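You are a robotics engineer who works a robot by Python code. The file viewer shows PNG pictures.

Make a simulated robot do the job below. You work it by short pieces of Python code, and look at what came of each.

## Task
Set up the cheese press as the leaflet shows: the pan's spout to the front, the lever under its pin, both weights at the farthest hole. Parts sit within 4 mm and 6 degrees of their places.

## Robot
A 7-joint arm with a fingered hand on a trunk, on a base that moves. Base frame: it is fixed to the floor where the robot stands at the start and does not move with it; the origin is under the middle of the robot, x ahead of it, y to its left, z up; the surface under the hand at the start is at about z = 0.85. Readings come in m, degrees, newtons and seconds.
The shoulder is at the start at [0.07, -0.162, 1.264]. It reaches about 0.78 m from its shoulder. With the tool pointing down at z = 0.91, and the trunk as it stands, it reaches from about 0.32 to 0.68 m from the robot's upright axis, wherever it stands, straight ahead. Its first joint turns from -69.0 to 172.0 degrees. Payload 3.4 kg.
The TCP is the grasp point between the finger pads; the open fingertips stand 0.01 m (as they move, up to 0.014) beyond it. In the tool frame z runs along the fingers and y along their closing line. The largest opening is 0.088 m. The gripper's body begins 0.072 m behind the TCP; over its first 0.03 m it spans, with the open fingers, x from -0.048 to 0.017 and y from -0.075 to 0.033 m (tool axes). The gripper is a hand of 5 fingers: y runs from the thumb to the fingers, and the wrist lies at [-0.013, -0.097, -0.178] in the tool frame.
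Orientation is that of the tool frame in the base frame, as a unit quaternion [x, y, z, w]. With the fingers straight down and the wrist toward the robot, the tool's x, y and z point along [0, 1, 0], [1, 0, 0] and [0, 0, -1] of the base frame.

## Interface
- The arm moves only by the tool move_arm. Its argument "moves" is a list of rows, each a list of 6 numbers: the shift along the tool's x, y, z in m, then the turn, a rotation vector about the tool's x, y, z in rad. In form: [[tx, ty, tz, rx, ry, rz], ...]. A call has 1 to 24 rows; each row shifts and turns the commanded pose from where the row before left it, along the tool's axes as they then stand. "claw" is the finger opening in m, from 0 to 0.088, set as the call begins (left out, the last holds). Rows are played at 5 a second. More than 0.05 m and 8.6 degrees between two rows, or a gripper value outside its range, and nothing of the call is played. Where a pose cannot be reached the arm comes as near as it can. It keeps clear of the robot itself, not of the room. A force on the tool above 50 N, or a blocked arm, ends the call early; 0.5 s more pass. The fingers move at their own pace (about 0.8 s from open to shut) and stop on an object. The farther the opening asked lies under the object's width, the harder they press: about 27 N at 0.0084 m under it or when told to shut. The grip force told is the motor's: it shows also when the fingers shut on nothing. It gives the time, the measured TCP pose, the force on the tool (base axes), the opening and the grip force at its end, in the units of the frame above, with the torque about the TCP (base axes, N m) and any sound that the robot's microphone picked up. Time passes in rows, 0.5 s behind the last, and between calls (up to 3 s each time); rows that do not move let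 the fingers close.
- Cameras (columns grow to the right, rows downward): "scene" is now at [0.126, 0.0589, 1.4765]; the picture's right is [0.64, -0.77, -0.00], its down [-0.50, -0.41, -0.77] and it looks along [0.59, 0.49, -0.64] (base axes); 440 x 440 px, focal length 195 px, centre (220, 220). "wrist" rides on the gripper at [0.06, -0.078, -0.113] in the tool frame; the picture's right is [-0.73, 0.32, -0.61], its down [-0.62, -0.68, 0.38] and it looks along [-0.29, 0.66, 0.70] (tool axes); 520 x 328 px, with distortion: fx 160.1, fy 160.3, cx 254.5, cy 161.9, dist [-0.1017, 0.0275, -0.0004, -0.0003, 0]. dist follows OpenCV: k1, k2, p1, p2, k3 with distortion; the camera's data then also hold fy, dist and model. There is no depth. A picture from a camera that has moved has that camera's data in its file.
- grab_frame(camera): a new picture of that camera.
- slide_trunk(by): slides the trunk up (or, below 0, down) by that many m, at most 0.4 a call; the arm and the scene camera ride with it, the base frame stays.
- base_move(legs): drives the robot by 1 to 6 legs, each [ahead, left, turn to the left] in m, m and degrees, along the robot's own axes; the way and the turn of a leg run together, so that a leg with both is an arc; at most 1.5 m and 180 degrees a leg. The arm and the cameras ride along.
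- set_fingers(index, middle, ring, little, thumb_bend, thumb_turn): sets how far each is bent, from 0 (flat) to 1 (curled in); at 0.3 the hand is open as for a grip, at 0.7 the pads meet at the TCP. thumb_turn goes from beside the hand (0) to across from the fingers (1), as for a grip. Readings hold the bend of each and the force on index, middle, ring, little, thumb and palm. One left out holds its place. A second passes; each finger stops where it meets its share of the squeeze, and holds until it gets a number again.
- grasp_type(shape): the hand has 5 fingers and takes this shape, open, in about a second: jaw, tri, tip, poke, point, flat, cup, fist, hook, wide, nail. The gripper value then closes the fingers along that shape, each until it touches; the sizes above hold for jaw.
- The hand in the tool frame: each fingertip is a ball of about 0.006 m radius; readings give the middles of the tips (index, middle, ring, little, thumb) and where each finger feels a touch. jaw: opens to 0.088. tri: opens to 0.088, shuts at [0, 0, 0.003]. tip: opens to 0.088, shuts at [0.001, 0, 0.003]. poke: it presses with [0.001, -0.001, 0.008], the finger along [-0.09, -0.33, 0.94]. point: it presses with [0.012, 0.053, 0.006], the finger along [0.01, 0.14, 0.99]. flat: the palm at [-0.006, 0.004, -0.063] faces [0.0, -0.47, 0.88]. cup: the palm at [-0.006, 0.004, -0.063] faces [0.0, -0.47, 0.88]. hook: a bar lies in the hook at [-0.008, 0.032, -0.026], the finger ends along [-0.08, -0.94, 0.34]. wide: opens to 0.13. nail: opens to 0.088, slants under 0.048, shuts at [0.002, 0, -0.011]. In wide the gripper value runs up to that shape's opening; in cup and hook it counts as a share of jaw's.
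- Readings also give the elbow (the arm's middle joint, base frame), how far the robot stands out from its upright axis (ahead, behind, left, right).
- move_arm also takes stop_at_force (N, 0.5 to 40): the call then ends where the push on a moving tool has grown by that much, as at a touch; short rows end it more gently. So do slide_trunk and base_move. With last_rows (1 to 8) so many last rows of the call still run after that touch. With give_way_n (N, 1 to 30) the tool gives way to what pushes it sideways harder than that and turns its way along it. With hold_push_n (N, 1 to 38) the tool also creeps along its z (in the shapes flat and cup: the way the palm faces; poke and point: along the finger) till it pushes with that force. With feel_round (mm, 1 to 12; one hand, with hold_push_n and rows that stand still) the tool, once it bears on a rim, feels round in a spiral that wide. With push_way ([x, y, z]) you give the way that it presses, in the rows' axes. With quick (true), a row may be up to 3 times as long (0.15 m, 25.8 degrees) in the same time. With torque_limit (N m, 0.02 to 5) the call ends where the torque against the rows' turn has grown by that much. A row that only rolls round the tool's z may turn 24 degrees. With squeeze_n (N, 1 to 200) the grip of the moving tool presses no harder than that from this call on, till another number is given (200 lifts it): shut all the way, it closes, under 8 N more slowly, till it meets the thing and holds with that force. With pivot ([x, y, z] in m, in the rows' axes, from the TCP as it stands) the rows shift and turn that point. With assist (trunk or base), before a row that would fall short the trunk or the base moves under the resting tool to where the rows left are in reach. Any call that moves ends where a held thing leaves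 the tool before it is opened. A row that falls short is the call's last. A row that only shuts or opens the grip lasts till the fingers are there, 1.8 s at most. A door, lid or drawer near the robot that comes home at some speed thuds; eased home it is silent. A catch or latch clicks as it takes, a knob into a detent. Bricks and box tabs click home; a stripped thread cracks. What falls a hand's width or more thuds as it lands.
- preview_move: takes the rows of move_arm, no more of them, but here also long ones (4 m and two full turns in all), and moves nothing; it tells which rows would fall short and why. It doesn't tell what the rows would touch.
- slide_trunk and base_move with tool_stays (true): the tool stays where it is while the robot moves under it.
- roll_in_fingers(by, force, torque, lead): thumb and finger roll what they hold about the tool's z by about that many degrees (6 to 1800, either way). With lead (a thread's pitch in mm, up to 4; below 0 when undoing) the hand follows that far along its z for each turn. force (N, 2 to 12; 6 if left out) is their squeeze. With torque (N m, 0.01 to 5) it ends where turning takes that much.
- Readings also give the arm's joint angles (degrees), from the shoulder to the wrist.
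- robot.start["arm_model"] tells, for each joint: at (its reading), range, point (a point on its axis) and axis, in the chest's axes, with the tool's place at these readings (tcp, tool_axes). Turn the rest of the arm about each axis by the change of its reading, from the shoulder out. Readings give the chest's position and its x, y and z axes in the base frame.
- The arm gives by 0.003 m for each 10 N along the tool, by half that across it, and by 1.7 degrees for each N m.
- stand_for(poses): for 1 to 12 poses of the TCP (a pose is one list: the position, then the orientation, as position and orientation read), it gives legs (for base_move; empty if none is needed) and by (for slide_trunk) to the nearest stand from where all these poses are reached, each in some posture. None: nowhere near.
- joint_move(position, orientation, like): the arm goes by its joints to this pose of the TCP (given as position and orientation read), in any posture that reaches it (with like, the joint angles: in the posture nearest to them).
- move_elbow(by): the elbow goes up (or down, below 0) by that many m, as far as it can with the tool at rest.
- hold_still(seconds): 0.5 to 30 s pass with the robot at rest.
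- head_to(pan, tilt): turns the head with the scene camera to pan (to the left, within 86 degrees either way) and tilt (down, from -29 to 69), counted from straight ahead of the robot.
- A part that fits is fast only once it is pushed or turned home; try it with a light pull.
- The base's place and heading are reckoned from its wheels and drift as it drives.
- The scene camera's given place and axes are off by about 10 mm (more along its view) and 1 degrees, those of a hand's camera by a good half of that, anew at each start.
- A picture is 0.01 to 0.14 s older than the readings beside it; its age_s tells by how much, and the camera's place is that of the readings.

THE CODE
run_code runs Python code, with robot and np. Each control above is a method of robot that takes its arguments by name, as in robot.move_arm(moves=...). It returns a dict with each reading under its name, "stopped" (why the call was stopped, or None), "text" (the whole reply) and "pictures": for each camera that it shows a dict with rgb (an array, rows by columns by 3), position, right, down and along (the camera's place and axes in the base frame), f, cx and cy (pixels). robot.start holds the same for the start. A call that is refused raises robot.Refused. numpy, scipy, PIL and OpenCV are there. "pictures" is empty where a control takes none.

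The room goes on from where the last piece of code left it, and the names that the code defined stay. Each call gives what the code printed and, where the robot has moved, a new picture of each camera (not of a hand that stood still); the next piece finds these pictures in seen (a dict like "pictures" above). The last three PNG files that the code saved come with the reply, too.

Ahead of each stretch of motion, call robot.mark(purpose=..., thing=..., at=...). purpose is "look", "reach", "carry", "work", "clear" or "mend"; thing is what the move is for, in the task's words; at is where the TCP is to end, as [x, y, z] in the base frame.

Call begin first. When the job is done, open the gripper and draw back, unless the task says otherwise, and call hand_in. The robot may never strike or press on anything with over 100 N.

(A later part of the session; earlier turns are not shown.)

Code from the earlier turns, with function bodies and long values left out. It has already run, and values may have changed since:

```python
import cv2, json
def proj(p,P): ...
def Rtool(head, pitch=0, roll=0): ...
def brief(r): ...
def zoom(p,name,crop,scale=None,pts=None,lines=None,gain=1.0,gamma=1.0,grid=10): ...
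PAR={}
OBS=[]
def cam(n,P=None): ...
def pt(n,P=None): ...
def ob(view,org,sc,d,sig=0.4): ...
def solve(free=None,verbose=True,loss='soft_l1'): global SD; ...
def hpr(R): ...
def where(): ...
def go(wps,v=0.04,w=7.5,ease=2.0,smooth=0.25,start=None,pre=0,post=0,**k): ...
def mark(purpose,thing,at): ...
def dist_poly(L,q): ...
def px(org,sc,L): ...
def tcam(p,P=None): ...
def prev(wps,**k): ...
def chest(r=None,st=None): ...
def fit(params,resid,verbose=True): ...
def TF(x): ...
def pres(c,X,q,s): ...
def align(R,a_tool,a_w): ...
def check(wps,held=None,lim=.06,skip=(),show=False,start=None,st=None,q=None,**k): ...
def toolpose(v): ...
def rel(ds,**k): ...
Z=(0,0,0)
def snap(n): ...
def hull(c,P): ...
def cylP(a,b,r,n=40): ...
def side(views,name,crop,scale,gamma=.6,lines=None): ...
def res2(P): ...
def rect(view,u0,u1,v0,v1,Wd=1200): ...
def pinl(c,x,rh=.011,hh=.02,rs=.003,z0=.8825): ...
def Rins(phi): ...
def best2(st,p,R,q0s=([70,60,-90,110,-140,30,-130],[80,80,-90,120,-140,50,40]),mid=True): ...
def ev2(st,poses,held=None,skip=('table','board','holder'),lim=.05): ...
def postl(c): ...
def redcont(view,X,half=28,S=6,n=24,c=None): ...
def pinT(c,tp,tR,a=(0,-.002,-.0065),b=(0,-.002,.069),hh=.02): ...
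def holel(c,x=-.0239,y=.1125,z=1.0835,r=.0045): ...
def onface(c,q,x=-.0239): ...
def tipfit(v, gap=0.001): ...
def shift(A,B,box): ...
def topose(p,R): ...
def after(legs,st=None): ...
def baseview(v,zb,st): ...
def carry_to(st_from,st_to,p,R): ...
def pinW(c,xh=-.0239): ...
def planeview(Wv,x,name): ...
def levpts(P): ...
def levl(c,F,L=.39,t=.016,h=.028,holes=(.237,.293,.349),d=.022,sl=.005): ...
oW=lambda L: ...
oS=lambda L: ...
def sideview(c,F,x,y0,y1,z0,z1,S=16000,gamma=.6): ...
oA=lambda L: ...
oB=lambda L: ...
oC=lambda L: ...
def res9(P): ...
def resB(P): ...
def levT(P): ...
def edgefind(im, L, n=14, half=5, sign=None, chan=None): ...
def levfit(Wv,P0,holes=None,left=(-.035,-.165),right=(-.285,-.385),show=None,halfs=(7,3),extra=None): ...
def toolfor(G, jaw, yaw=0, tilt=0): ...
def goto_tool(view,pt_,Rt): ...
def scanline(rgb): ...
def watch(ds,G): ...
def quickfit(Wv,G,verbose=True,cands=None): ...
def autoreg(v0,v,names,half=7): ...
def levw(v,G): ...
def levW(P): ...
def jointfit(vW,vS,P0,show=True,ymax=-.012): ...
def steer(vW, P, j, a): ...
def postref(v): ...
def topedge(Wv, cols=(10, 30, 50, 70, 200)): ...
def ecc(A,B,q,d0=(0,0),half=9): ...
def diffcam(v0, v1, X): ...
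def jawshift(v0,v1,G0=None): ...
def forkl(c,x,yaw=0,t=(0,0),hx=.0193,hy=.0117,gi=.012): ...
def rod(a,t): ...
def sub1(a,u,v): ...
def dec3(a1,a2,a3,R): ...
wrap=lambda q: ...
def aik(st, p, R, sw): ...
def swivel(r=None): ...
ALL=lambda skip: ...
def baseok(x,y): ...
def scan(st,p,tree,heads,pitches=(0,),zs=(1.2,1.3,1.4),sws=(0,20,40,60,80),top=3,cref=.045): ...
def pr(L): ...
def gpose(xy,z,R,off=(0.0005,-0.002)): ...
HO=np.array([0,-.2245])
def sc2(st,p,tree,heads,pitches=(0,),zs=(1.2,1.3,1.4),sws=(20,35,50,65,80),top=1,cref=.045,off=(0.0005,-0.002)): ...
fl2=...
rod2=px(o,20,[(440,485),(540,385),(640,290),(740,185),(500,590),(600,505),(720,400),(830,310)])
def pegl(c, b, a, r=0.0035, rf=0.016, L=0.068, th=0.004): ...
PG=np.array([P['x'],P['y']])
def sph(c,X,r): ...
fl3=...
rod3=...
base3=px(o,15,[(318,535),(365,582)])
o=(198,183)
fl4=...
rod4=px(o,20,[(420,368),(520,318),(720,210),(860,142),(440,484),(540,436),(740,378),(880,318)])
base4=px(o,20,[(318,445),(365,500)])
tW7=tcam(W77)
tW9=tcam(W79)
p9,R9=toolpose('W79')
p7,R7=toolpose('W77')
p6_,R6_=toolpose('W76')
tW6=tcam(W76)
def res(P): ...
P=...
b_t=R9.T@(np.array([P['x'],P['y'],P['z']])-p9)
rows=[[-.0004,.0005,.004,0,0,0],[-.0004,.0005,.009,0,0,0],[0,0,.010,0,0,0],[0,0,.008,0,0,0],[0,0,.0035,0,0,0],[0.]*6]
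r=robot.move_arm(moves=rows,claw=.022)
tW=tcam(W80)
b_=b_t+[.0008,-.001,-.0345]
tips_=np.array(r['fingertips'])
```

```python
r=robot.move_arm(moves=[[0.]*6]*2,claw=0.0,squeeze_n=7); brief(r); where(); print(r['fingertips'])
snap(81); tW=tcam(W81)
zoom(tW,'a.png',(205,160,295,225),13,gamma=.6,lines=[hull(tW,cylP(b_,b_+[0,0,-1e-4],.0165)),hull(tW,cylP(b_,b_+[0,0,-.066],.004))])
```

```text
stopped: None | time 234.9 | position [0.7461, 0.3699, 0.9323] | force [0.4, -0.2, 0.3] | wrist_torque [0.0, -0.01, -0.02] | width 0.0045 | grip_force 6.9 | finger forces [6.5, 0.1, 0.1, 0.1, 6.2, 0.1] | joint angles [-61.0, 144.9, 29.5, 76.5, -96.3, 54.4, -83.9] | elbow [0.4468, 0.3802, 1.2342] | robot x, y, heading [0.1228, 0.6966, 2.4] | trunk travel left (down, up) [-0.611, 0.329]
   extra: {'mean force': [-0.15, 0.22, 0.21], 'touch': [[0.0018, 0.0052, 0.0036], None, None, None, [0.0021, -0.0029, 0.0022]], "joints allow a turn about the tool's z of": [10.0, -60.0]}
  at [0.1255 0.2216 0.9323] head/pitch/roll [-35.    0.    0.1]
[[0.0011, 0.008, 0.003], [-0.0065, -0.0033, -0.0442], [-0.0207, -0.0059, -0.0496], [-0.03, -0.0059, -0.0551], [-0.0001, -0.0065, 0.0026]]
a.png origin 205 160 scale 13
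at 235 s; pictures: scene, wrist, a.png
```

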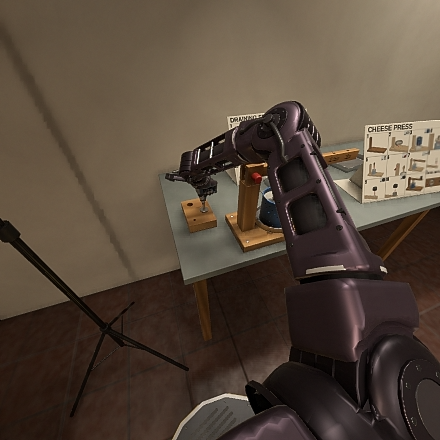

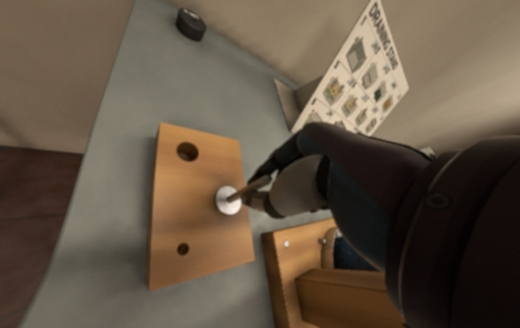

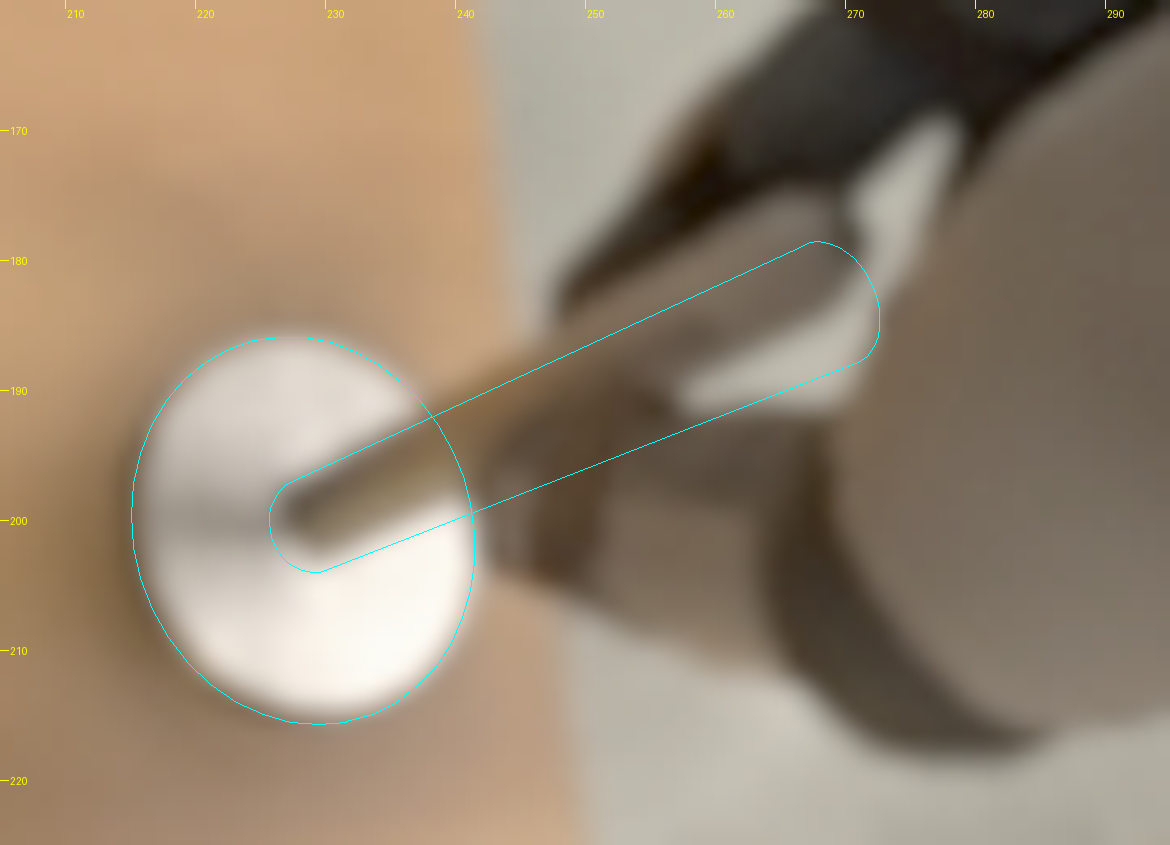

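```python
snap(82); tW=tcam(W82)
r=robot.grab_frame(camera='wrist'); print(r['text'])
zoom(tW,'a.png',(205,160,295,225),13,gamma=.6,lines=[hull(tW,cylP(b_,b_+[0,0,-1e-4],.0165)),hull(tW,cylP(b_,b_+[0,0,-.066],.004))])
d=np.abs(W82['rgb'].astype(int)-W81['rgb'].astype(int)).sum(2); print(d[160:225,205:295].max(), d[160:225,205:295].mean())
```

```text
taken
a.png origin 205 160 scale 13
6 1.3073504273504273
at 235 s; pictures: a.png
```

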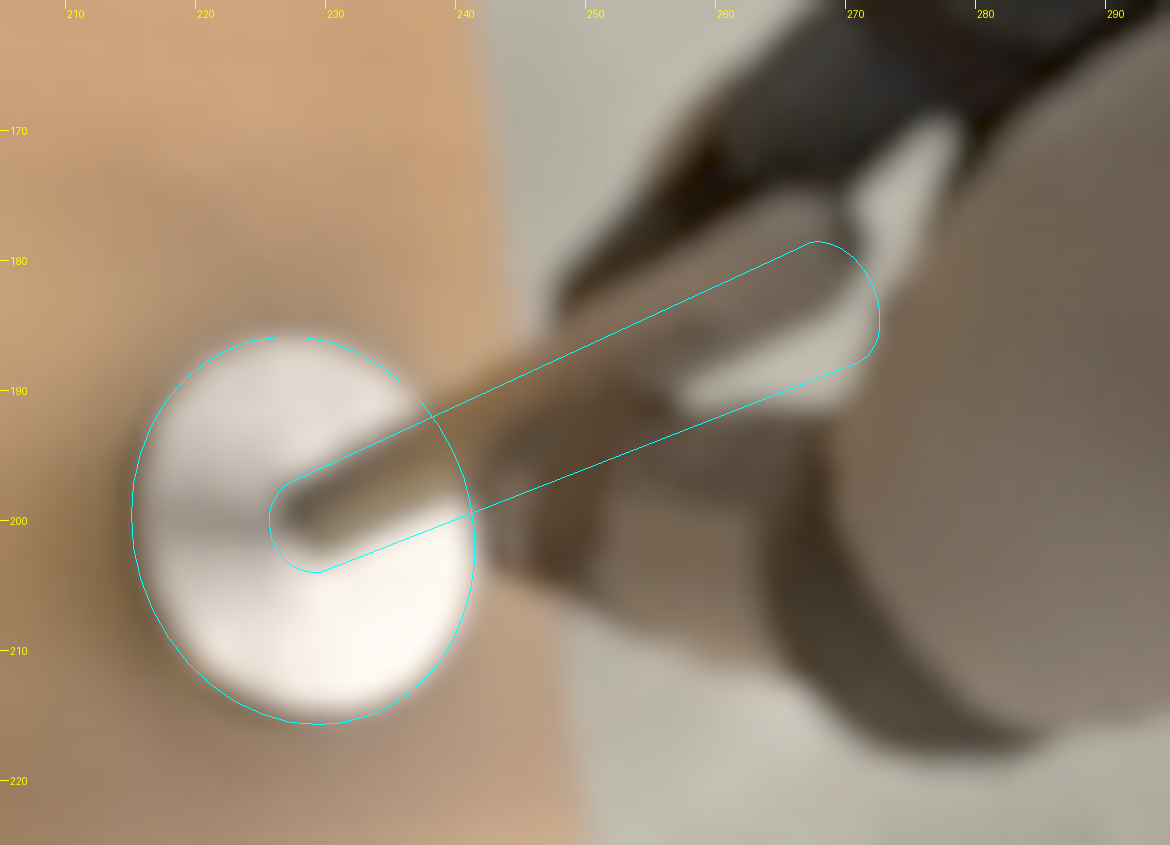

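```python
mark('carry','peg',np.r_[HO,1.15])
r=rel([(0,0,.003),(0,0,.005),(0,0,.004),Z]); print(r['fingertips'])
snap(83); tW=tcam(W83)
zoom(tW,'a.png',(205,160,295,225),13,gamma=.6,lines=[hull(tW,cylP(b_,b_+[0,0,-1e-4],.0165)),hull(tW,cylP(b_,b_+[0,0,-.066],.004))])
zoom(cam('S83'),'b.png',(188,185,222,222),26)
```

```text
stopped: None | time 235.9 | position [0.7462, 0.3693, 0.9428] | force [-0.1, -0.6, -0.2] | wrist_torque [-0.01, 0.04, 0.01] | width 0.0038 | grip_force 7.5 | finger forces [6.1, 0.1, 0.0, 0.0, 6.0, 0.1] | joint angles [-59.6, 144.8, 29.6, 76.7, -95.4, 55.3, -85.2] | elbow [0.4424, 0.3802, 1.2362] | robot x, y, heading [0.1228, 0.6966, 2.4] | trunk travel left (down, up) [-0.611, 0.329]
   extra: {'touch': [[0.0012, 0.0045, 0.0027], None, None, None, [0.0024, -0.0029, 0.0031]], "joints allow a turn about the tool's z of": [10.0, -60.0]}
  at [0.1257 0.2211 0.9428] head/pitch/roll [-35.    0.    0.1]
[[0.0011, 0.008, 0.003], [-0.0069, -0.0027, -0.049], [-0.0211, -0.004, -0.0541], [-0.0314, -0.0038, -0.0587], [0.0005, -0.007, 0.0029]]
a.png origin 205 160 scale 13
b.png origin 188 185 scale 26
at 236 s; pictures: scene, wrist, a.png, b.png
```

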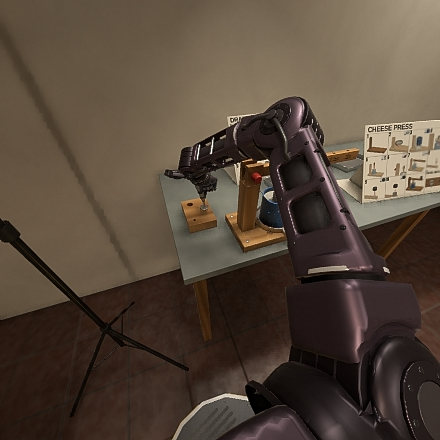

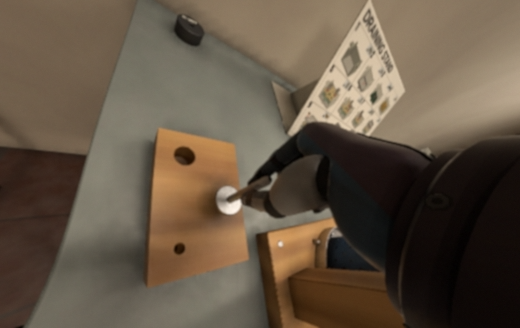

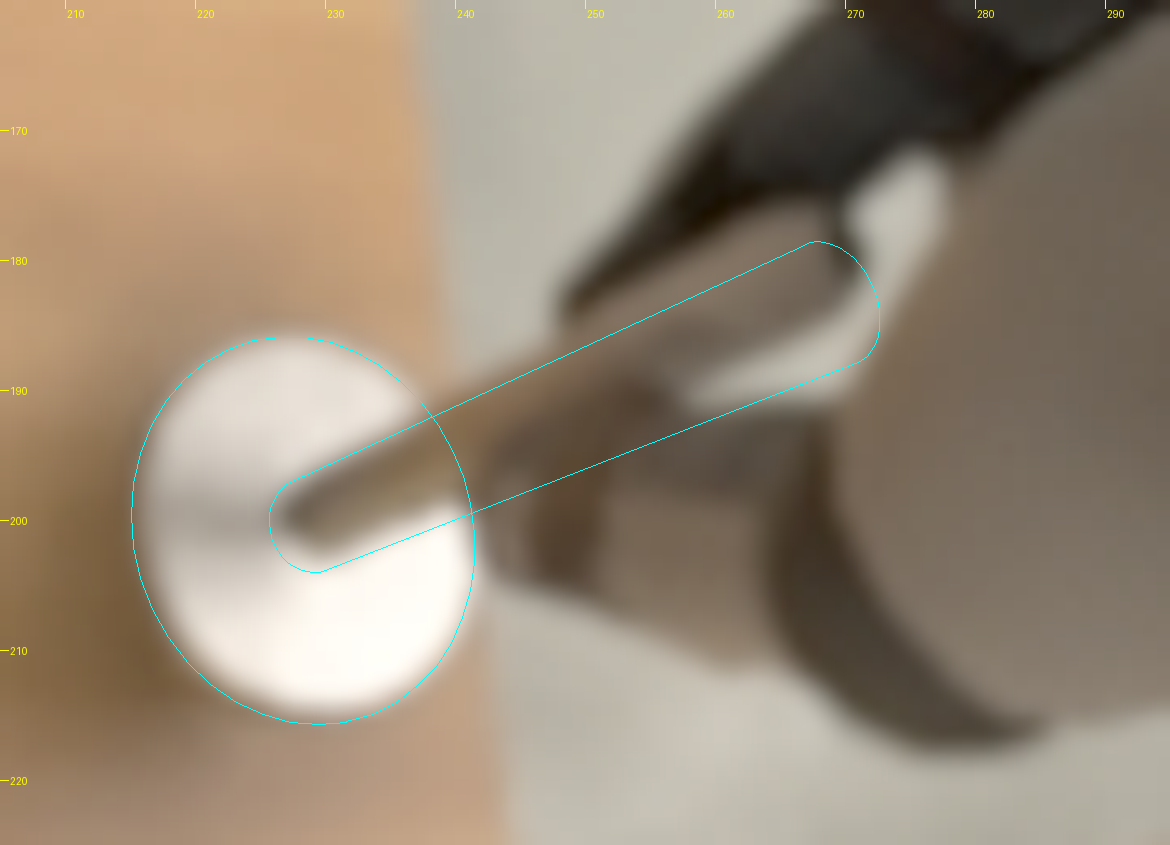

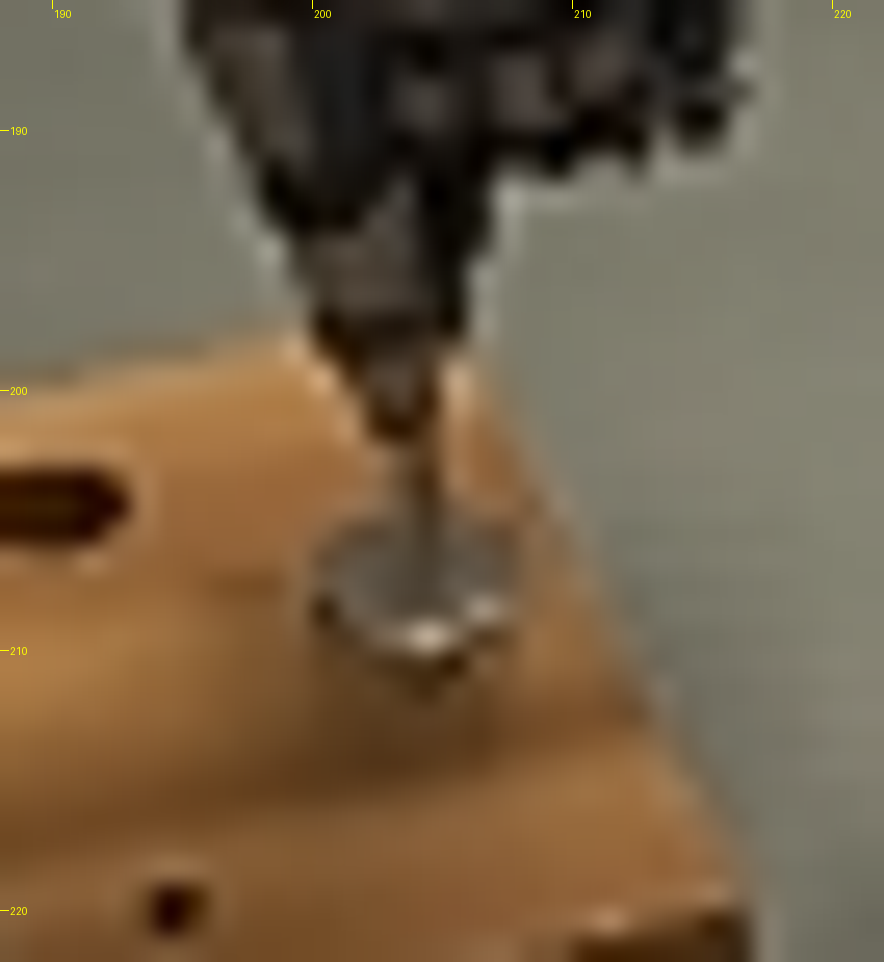

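```python
r=robot.slide_trunk(by=0.20); brief(r); where(); print(chest(),swivel(),r['fingertips'])
snap(84); tW=tcam(W84)
zoom(tW,'a.png',(205,160,295,225),13,gamma=.6,lines=[hull(tW,cylP(b_,b_+[0,0,-1e-4],.0165)),hull(tW,cylP(b_,b_+[0,0,-.066],.004))])
zoom(cam('S84'),'b.png',(188,185,222,222),26)
```

```text
stopped: None | time 239.0 | position [0.747, 0.3683, 1.144] | force [-0.5, -0.1, -0.5] | wrist_torque [0.04, 0.01, 0.01] | width 0.0038 | grip_force 6.4 | finger forces [6.3, 0.1, 0.1, 0.0, 6.0, 0.0] | joint angles [-60.0, 144.5, 30.4, 76.6, -95.8, 55.8, -85.2] | elbow [0.4434, 0.3786, 1.4339] | robot x, y, heading [0.1228, 0.6966, 2.4] | trunk travel left (down, up) [-0.811, 0.129]
   extra: {'touch': [[0.0007, 0.0045, 0.0022], None, None, None, [0.0018, -0.0025, 0.003]]}
  at [0.1268 0.2204 1.144 ] head/pitch/roll [-35.    0.    0.1]
(np.float64(-0.5599914600573628), np.float64(0.362296785729301), np.float64(18.38752494659785), np.float64(1.3257)) 46.561653132724246 [[0.0011, 0.008, 0.003], [-0.0069, -0.0027, -0.049], [-0.0217, -0.0043, -0.0551], [-0.0314, -0.0038, -0.0587], [0.0005, -0.007, 0.0029]]
a.png origin 205 160 scale 13
b.png origin 188 185 scale 26
at 239 s; pictures: scene, wrist, a.png, b.png
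```

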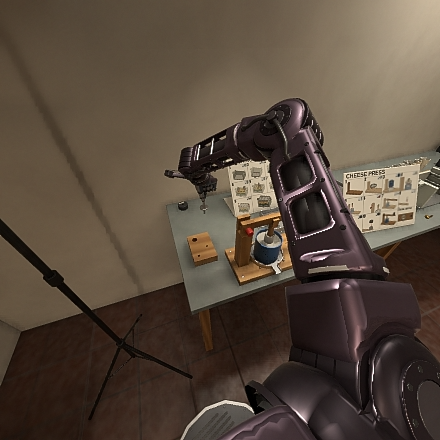

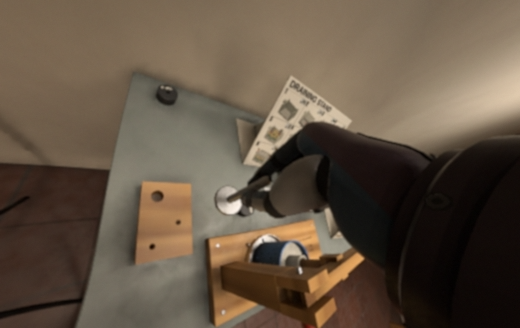

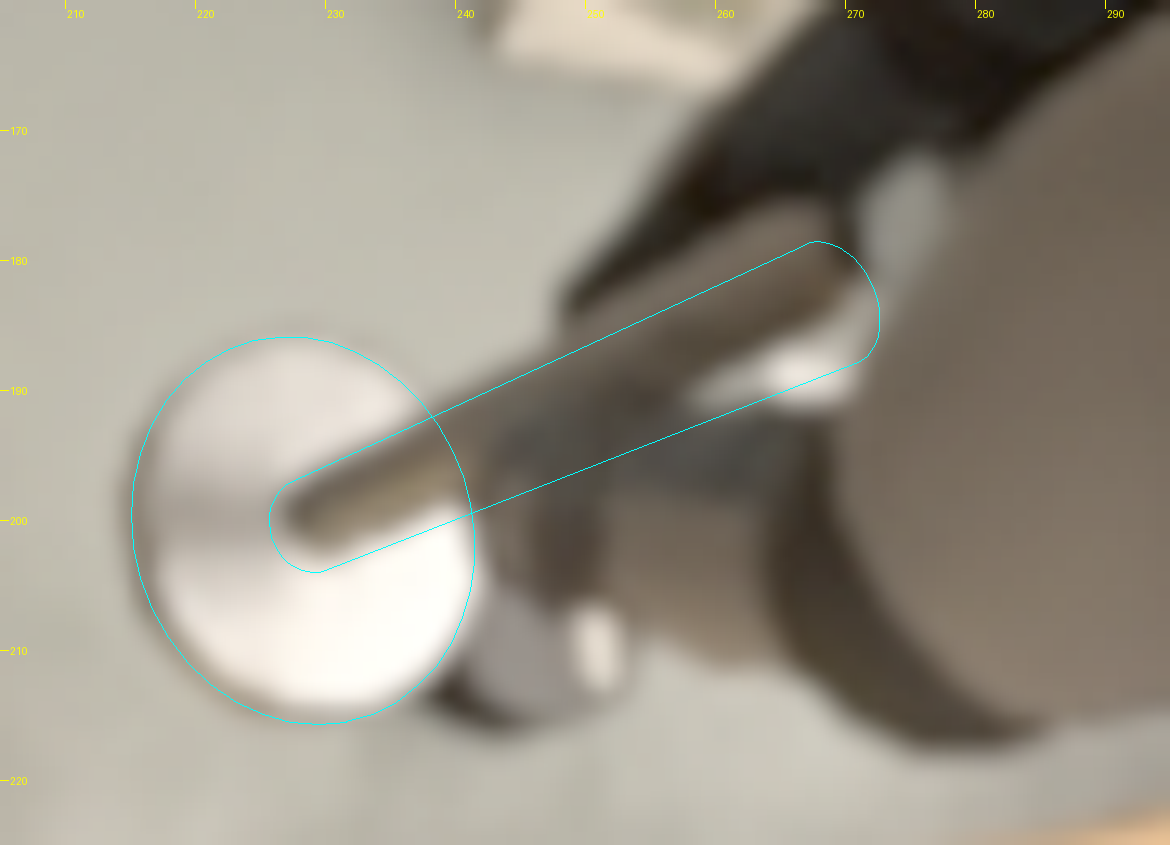

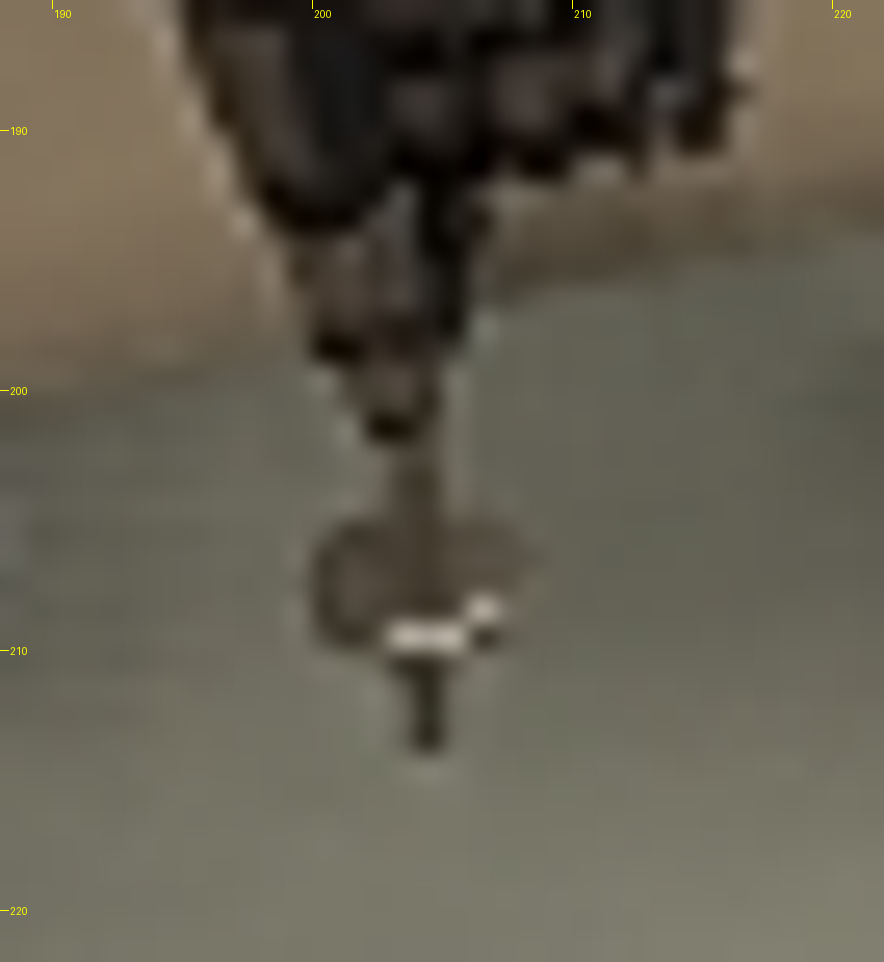

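```python
t83=tcam(W83); zoom(t83,'a.png',(210,168,280,220),17,gamma=.7)
t80=tcam(W80); zoom(t80,'b.png',(210,168,280,220),17,gamma=.7)
```

```text
a.png origin 210 168 scale 17
b.png origin 210 168 scale 17
at 239 s; pictures: a.png, b.png
```

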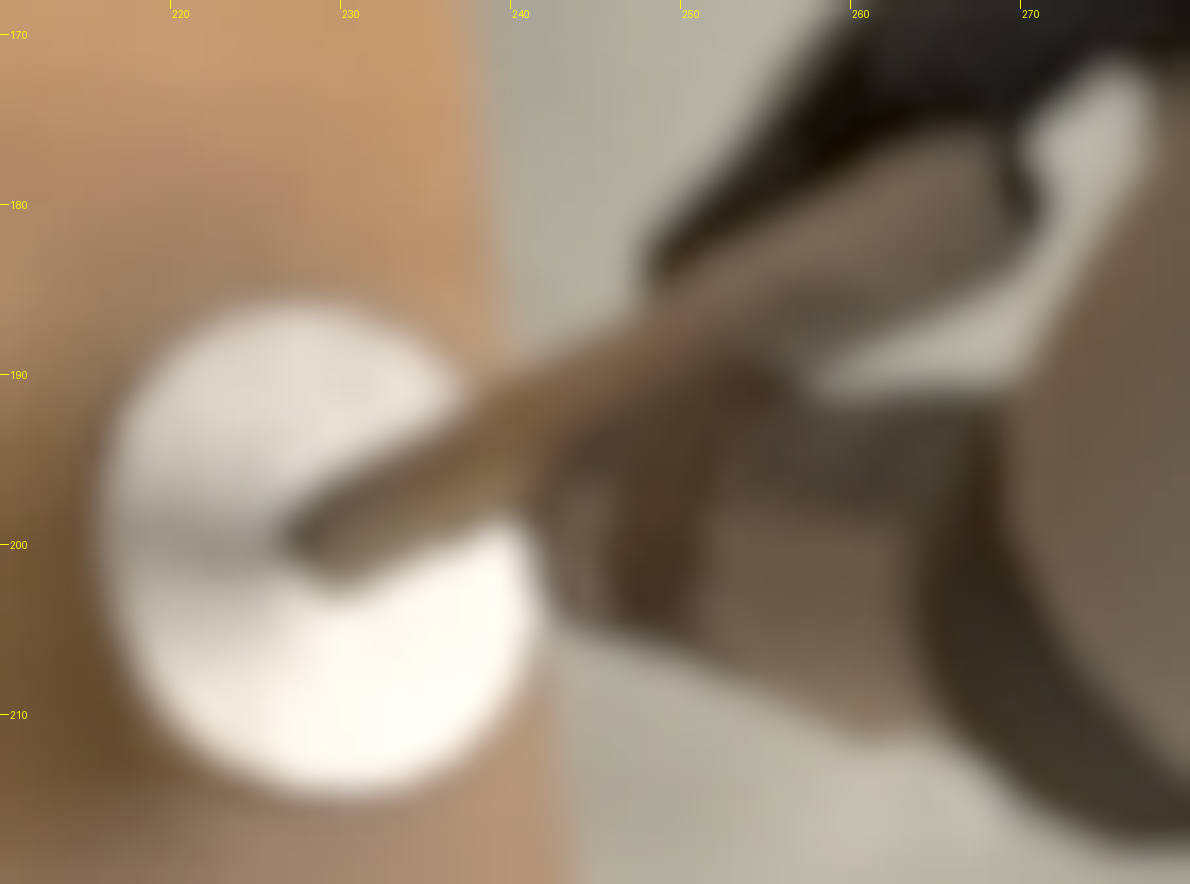

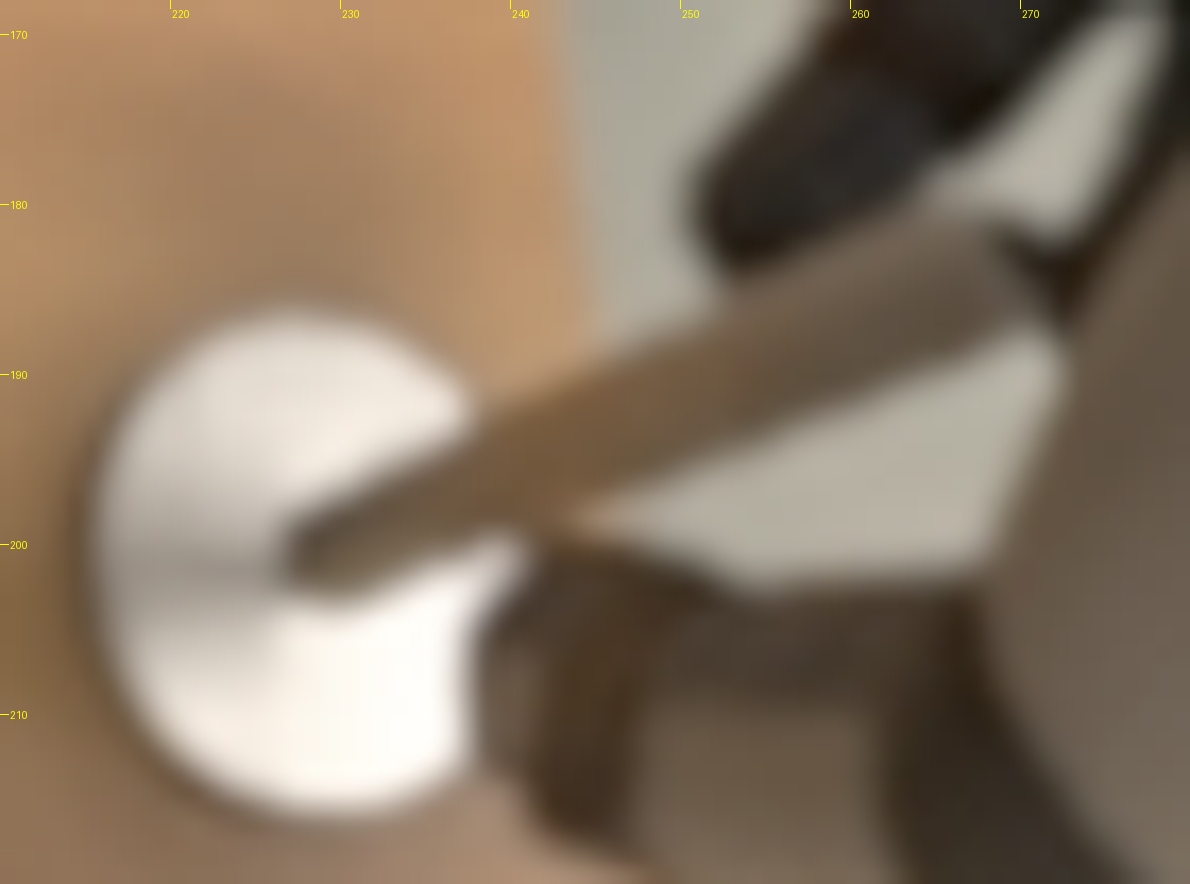

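```python
def jac(c,X): 
    return np.array([(proj(c,X+d)-proj(c,X))[0]/1e-3 for d in np.eye(3)*1e-3]).T
o=(210,168)
fl5=px(o,17,[(100,520),(122,420),(200,332),(300,296),(390,320),(455,372),(545,620),(510,715),(430,780),(340,802),(240,778),(150,700),(110,600)])
fl0=px(o,17,[(98,540),(122,425),(200,342),(300,310),(400,338),(465,388),(430,795),(330,820),(230,795),(150,725),(108,630)])
rod5=px(o,17,[(340,480),(440,425),(700,250),(800,192),(890,140),(410,570),(480,530),(860,360),(940,315),(1000,278)])
rod0=px(o,17,[(340,490),(440,440),(640,342),(780,268),(880,218),(410,580),(480,542),(680,478),(800,425),(930,368)])
cap5=px(o,17,[(960,118),(1020,140),(1046,205)]); cap0=px(o,17,[(975,206),(1035,232),(1072,300)])
def capsule(c,b,a,r,L):
    t=b+a*(L-r); d=t-c['position']; d/=np.linalg.norm(d); e1=np.cross(d,[0,0,1.]); e1/=np.linalg.norm(e1); e2=np.cross(d,e1); s=np.linspace(0,2*np.pi,40,endpoint=False)
    return hull(c,np.vstack([cylP(b,t,r),t+r*(np.outer(np.cos(s),e1)+np.outer(np.sin(s),e2))]))
def res(P):
    out=[]
    for b,a,fl_,rd_,cp_ in [(P['b0'],np.r_[P['a0'],-1],fl0,rod0,cap0),(P['b0']+P['db'],np.r_[P['a0']+P['da'],-1],fl5,rod5,cap5)]:
        a=a/np.linalg.norm(a); f=hull(t83,cylP(b,b+a*1e-4,P['rf'])); rd=capsule(t83,b,a,P['r'],P['L'])
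        out+=[dist_poly(f,fl_)/.3,dist_poly(rd,rd_)/.4,dist_poly(rd,cp_)/.4]
    return out
P=fit({'b0':(b_,[.002,.002,.001]),'a0':([0,0],.003),'db':([0,0,-.0003],[.002,.002,.0004]),'da':([0,0],.1),'rf':(.0163,.001),'r':(.004,.0004),'L':(.067,.004)},res)
pb_t=P['b0']+P['db']; pa_t=np.r_[P['a0']+P['da'],-1]; pa_t/=np.linalg.norm(pa_t); print('flange',pb_t,'axis',pa_t,'at grip',pb_t+pa_t*(pb_t[2]-.003))
PGF=P
p4,R4=toolpose('W84'); c4=cam('S84')
for L in [.025,.028,.031,.034]:
    print(L,((proj(c4,np.array([p4+R4@pb_t,p4+R4@(pb_t-pa_t*L)]))-[188,185])*26).round().tolist())
```

```text
b0 [ 0.0002 -0.0001  0.0443] +- [0.0004 0.0005 0.0009]
  a0 [0.0036 0.0018] +- [0.0032 0.003 ]
  db [ 0.0001  0.0007 -0.0004] +- [0.0002 0.0003 0.0004]
  da [0.0343 0.0333] +- [0.007  0.0092]
  rf 0.0165 +- 0.0001
  r 0.0039 +- 0.0001
  L 0.0677 +- 0.0007
  res [[1.3, 0.7, 1.0, -0.0, 0.0, -0.2, -0.5, -0.7, -1.2, -1.1, 0.5], [0.9, 0.5, -0.2, -1.3, -1.7, 1.2, 2.6, 0.5, 1.2, 2.0], [1.7, 1.3, -2.4], [0.5, 0.6, 0.5, -1.3, -0.6, 0.6, 0.2, 0.0, 0.8, 0.0, -0.7, -1.0, 0.4], [1.2, 1.6, -1.4, -1.4, -1.4, 0.4, 1.0, -2.0, -1.4, -0.6], [-0.3, -0.2, -0.1]]
flange [0.0003 0.0006 0.0438] axis [ 0.0379  0.0351 -0.9987] at grip [0.0019 0.002  0.0031]
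0.025 [[424.0, 578.0], [438.0, 718.0]]
0.028 [[424.0, 578.0], [439.0, 735.0]]
0.031 [[424.0, 578.0], [441.0, 751.0]]
0.034 [[424.0, 578.0], [442.0, 767.0]]
at 239 s; pictures: none, as the robot has not moved
```

```python
LSTUB=.030
tip_t=pb_t-pa_t*LSTUB
HPEG=np.array([np.r_[tip_t,.004],np.r_[pb_t,.017],np.r_[(pb_t+tip_t)/2,.004]])
AXH=np.array([0,.01,1.]); AXH/=np.linalg.norm(AXH)
def pegpose(X,h):
    R=align(Rtool(h,0),pa_t,AXH); return np.array(X)-R@tip_t,R
for h in [-45,-55]:
    a=pegpose((.10,.10,1.145),-38); b=pegpose((.035,-.11,1.15),h); c=pegpose((0,-.2245,1.125),h); d=pegpose((0,-.2245,1.075),h)
    print(h,hpr(c[1])); check([a,b,c],held=HPEG,skip=('peg',),lim=.06,show=False); r=prev([a,b,c,d])
```

```text
-45 [-45.    2.4   1.8]
clear {'lever': (0.019, 'step', 13, 'sphere', 27)} end q [   6.  100.  -16.   55.  -94.   52. -147.] elbow [-0.33 -0.05  1.38]
16 rows: every row is in reach
-55 [-55.    2.5   1.8]
clear {'lever': (0.019, 'step', 13, 'sphere', 27)} end q [  -4.  103.  -12.   56.  -97.   54. -132.] elbow [-0.32 -0.04  1.39]
16 rows: every row is in reach
at 239 s; pictures: scene, wrist
```

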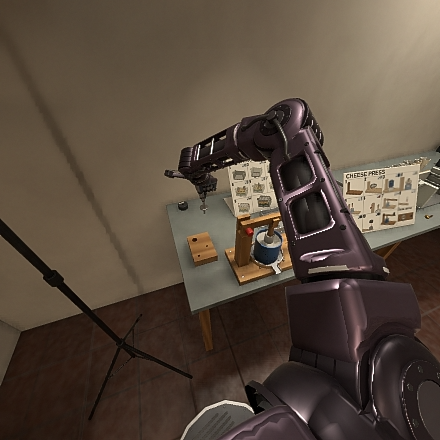

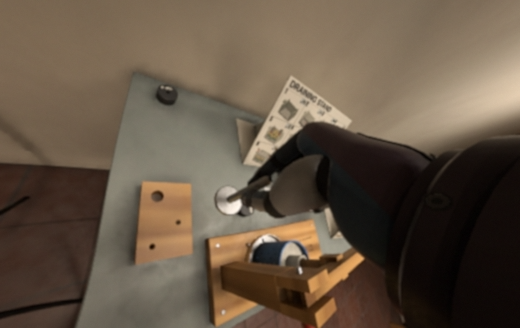

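```python
HS=np.array([[0,-.112,1.102],[0,-.168,1.103],[0,-.2245,1.104]])
for X,h in [((.08,-.16,1.15),-50),((.07,-.2,1.145),-52),((.06,-.2245,1.14),-55),((0,-.2245,1.14),-55),((0,-.2245,1.117),-55)]:
    p_,R_=pegpose(X,h); print(X,h,proj(t83,(HS-p_)@R_).round().tolist(),proj(t83,(np.array([pt(n) for n in ['scrBR','scrFR','studFR','studBR']])-p_)@R_).round().tolist())
```

```text
(0.08, -0.16, 1.15) -50 [[189.0, 291.0], [228.0, 266.0], [256.0, 247.0]] [[207.0, 223.0], [223.0, 270.0], [132.0, 323.0], [121.0, 263.0]]
(0.07, -0.2, 1.145) -52 [[153.0, 308.0], [203.0, 275.0], [238.0, 252.0]] [[193.0, 224.0], [211.0, 273.0], [102.0, 342.0], [93.0, 272.0]]
(0.06, -0.2245, 1.14) -55 [[125.0, 324.0], [185.0, 280.0], [225.0, 253.0]] [[183.0, 223.0], [204.0, 273.0], [80.0, 360.0], [71.0, 282.0]]
(0, -0.2245, 1.14) -55 [[107.0, 258.0], [166.0, 231.0], [207.0, 212.0]] [[175.0, 201.0], [194.0, 250.0], [76.0, 313.0], [64.0, 247.0]]
(0, -0.2245, 1.117) -55 [[104.0, 258.0], [170.0, 229.0], [214.0, 209.0]] [[177.0, 199.0], [197.0, 249.0], [72.0, 318.0], [60.0, 247.0]]
at 239 s; pictures: none, as the robot has not moved
```

```python
a=pegpose((.11,.10,1.135),-40); b=pegpose((.065,-.195,1.145),-55)
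wps=[a,b]; check(wps,held=HPEG,skip=('peg',),lim=.08,show=True,v=.035); r=prev(wps,v=.035)
assert 'every row' in r['text']
mark('carry','peg',pegpose((0,-.2245,1.076),-55)[0])
r=go(wps,v=.035,post=1); print(r['fingertips'])
snap(85); cW=cam('W85'); cS=cam('S85')
zoom(cW,'a.png',(120,165,330,328),6,pts=proj(cW,np.vstack([HS,[pt(n) for n in ['scrBR','scrFR']]])))
zoom(cS,'b.png',(200,130,400,290),6,pts=proj(cS,np.vstack([HS,[pt(n) for n in ['scrBR','scrFR','scrFL','scrBL']]])))
```

```text
[-60. 142.  32.  77. -97.  57. -86.] 0.0 [-0.17  0.14  1.43]
[-57. 139.  31.  79. -98.  58. -87.] 0.0 [-0.18  0.12  1.44]
[-53. 135.  29.  80. -99.  58. -89.] 0.0 [-0.19  0.1   1.44]
[ -49.  132.   27.   81. -100.   59.  -91.] 0.0 [-0.2   0.08  1.45]
[ -45.  129.   25.   81. -100.   59.  -94.] 0.0 [-0.22  0.06  1.45]
[ -42.  126.   22.   81. -100.   59.  -96.] 0.0 [-0.23  0.05  1.45]
[ -39.  123.   20.   79. -100.   59.  -99.] 0.0 [-0.24  0.03  1.45]
[ -37.  120.   18.   77. -100.   58. -103.] 0.0 [-0.25  0.02  1.44]
[ -35.  118.   16.   73.  -99.   58. -107.] 0.0 [-0.25  0.01  1.43]
[ -34.  116.   14.   69.  -98.   57. -111.] 0.0 [-0.26  0.    1.43]
[ -34.  114.   14.   64.  -96.   56. -116.] 0.0 [-0.26 -0.    1.42]
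[ -36.  113.   14.   57.  -93.   55. -122.] 0.0 [-0.26 -0.    1.41]
[ -40.  113.   16.   48.  -88.   54. -129.] 0.0 [-0.26 -0.    1.41]
[ -46.  113.   19.   40.  -82.   53. -136.] 0.0 [-0.25  0.    1.4 ]
[ -49.  114.   20.   36.  -79.   52. -139.] 0.0 [-0.24  0.01  1.39]
clear {'lever': (0.067, 'step', 14, 'sphere', 27)} end q [ -49.  114.   20.   36.  -79.   52. -139.] elbow [-0.24  0.01  1.39]
15 rows: every row is in reach
stopped: None | time 243.1 | position [0.5704, -0.01, 1.2211] | force [0.1, 0.4, 0.0] | wrist_torque [-0.06, 0.02, 0.01] | width 0.0049 | grip_force 6.9 | finger forces [6.2, 0.0, 0.1, 0.1, 6.1, 0.0] | joint angles [-46.1, 112.6, 22.5, 39.1, -85.2, 54.0, -136.0] | elbow [0.3246, 0.2642, 1.3943] | robot x, y, heading [0.1228, 0.6966, 2.4] | trunk travel left (down, up) [-0.811, 0.129]
   extra: {'touch': [[0.0026, 0.0048, 0.0027], None, None, None, [0.0025, -0.0024, 0.0024]], "joints allow a turn about the tool's z of": [20.0, -20.0]}
  at [ 0.0612 -0.1919  1.2211] head/pitch/roll [-54.8   2.8   2. ]
[[0.0011, 0.008, 0.003], [-0.0069, -0.0027, -0.049], [-0.0217, -0.0043, -0.0551], [-0.0314, -0.0038, -0.0587], [0.001, -0.0071, 0.0021]]
a.png origin 120 165 scale 6
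b.png origin 200 130 scale 6
at 243 s; pictures: scene, wrist, a.png, b.png
```

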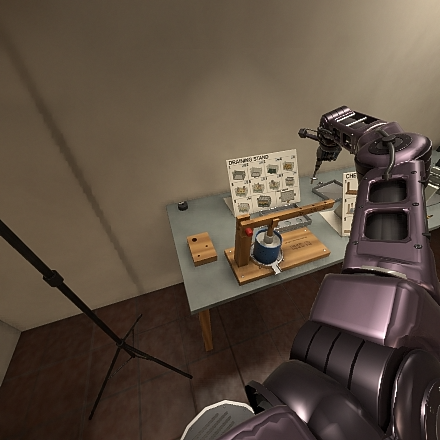

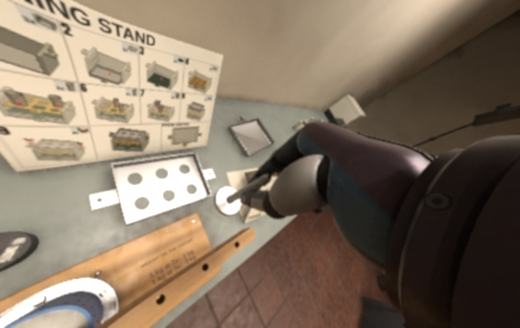

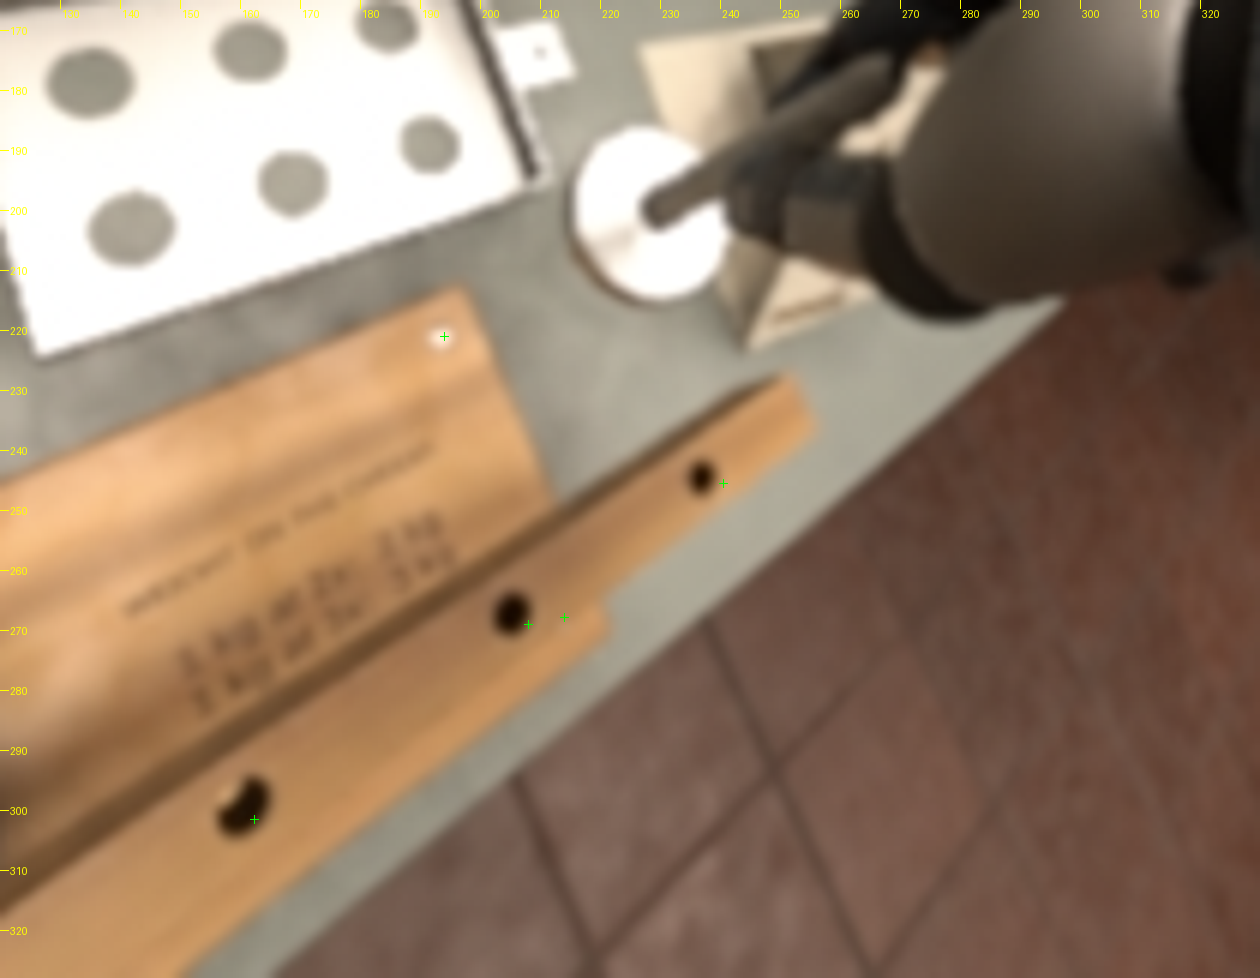

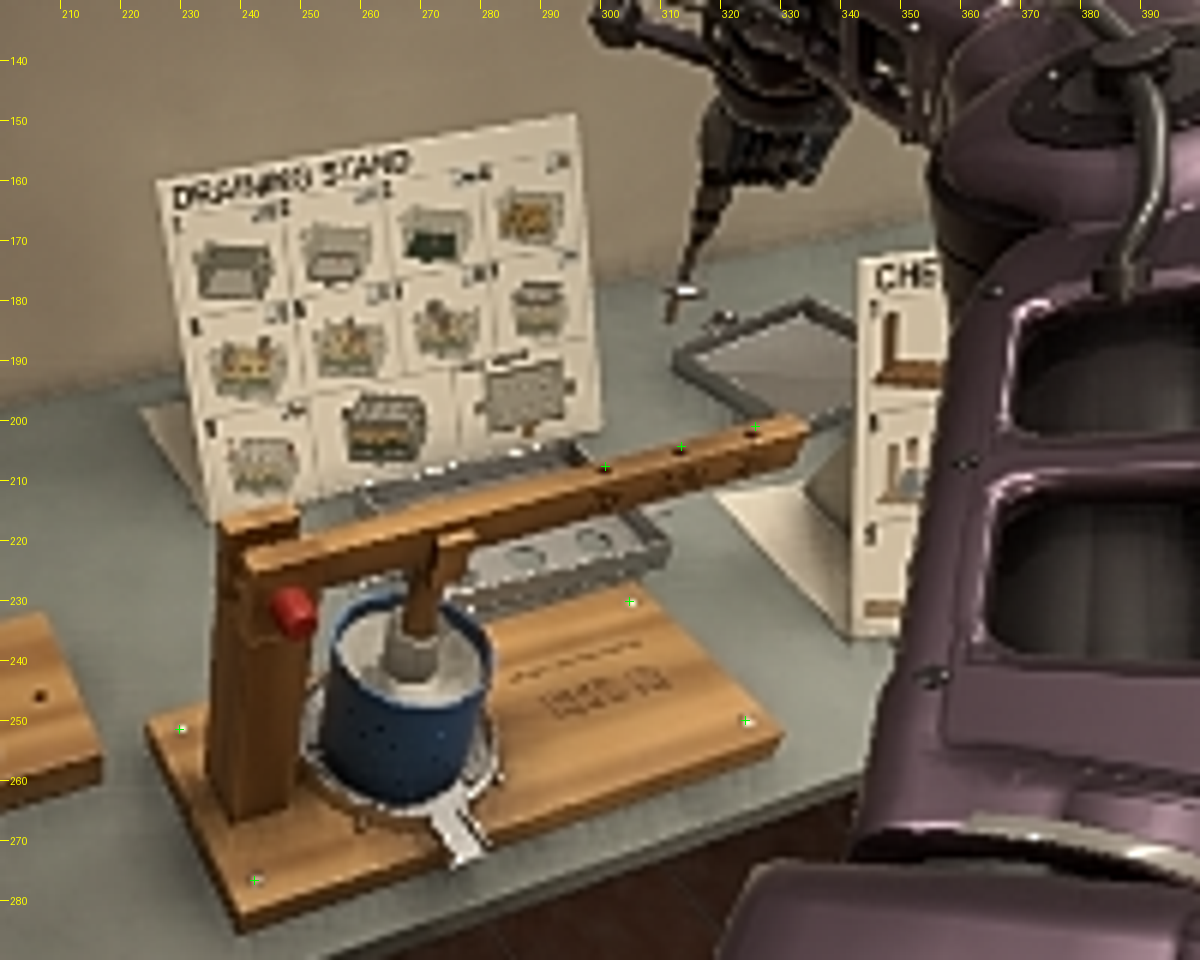

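```python
def blob(p,q,half=5,dark=True,frac=.5):
    g=cv2.cvtColor(p['rgb'],cv2.COLOR_RGB2GRAY).astype(np.float32); S=6
    w=cv2.resize(cv2.getRectSubPix(g,(2*half+1,)*2,(q[0]-.5,q[1]-.5)),None,fx=S,fy=S,interpolation=cv2.INTER_CUBIC)
    if not dark: w=-w
    bg=np.median(np.r_[w[0],w[-1],w[:,0],w[:,-1]]); n=w.shape[0]; c=w[n//4:3*n//4,n//4:3*n//4].min(); m=(w<bg+(c-bg)*frac).astype(np.uint8)
    k,lab=cv2.connectedComponents(m); i=np.unravel_index(w[n//4:3*n//4,n//4:3*n//4].argmin(),(3*n//4-n//4,)*2); L=lab[i[0]+n//4,i[1]+n//4]; ys,xs=np.nonzero(lab==L)
    return np.array([q[0]+((xs.mean()+.5)/S-half-.5),q[1]+((ys.mean()+.5)/S-half-.5)]),np.sqrt(4*len(xs)/np.pi)/S
h85=[px((120,165),6,[(243,806)])[0]]+[blob(W85,q)[0] for q in px((120,165),6,[(512,613),(702,477)])]
print(h85,[blob(W85,q)[1] for q in h85[1:]])
sBR=blob(W85,(193.5,221.2),4,False)[0]; print(sBR)
ob('W85',(0,0),1,{'scrBR':(*sBR,.25)}); 
ob('S85',(200,130),6,{'scrFL':(257,881),'scrBL':(182,728),'scrBR':(632,603),'scrFR':(748,722)},sig=.3)
ob('W74',(95,185),8,{'scrBR':(934,162),'scrFR':(1000,597),'studBR':(157,309)})
solve(free=['v_W85','v_S85','v_W74'],verbose=False)
for v_ in ['S85','W85','W74']:
    print(v_,[(o[1],np.round(proj(cam(v_),pt(o[1]))[0]-[o[2],o[3]],1).tolist()) for o in OBS if o[0]==v_],PAR['v_'+v_].round(4))
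zoom(cam('S85'),'a.png',(292,170,342,220),22)
zoom(tcam(W85),'b.png',(210,168,280,220),17,gamma=.7,lines=[hull(t83,cylP(pb_t,pb_t+pa_t*1e-4,.0165)),capsule(t83,pb_t,pa_t,.0039,.0677)])
zoom(cam('W85'),'c.png',(190,222,262,282),16)
```

```text
[array([160.5   , 299.3333]), array([205.281 , 267.2785]), array([236.9152, 244.5995])] [np.float64(5.9441061032253435), np.float64(4.442433223290478)]
[193.628  221.3941]
S85 [('scrFL', [-0.0, 0.0]), ('scrBL', [-0.2, 0.4]), ('scrBR', [-0.1, -0.2]), ('scrFR', [0.1, -0.1])] [-0.0002 -0.      0.      0.0002 -0.0014 -0.0006]
W85 [('scrBR', [0.1, -0.1])] [ 0.0002 -0.0002  0.0002  0.0007  0.0008 -0.    ]
W74 [('scrBR', [0.1, 0.1]), ('scrFR', [0.2, -0.0]), ('studBR', [0.0, 0.2])] [ 0.0003  0.0003 -0.     -0.0006  0.0006 -0.0008]
a.png origin 292 170 scale 22
b.png origin 210 168 scale 17
c.png origin 190 222 scale 16
at 243 s; pictures: a.png, b.png, c.png
```

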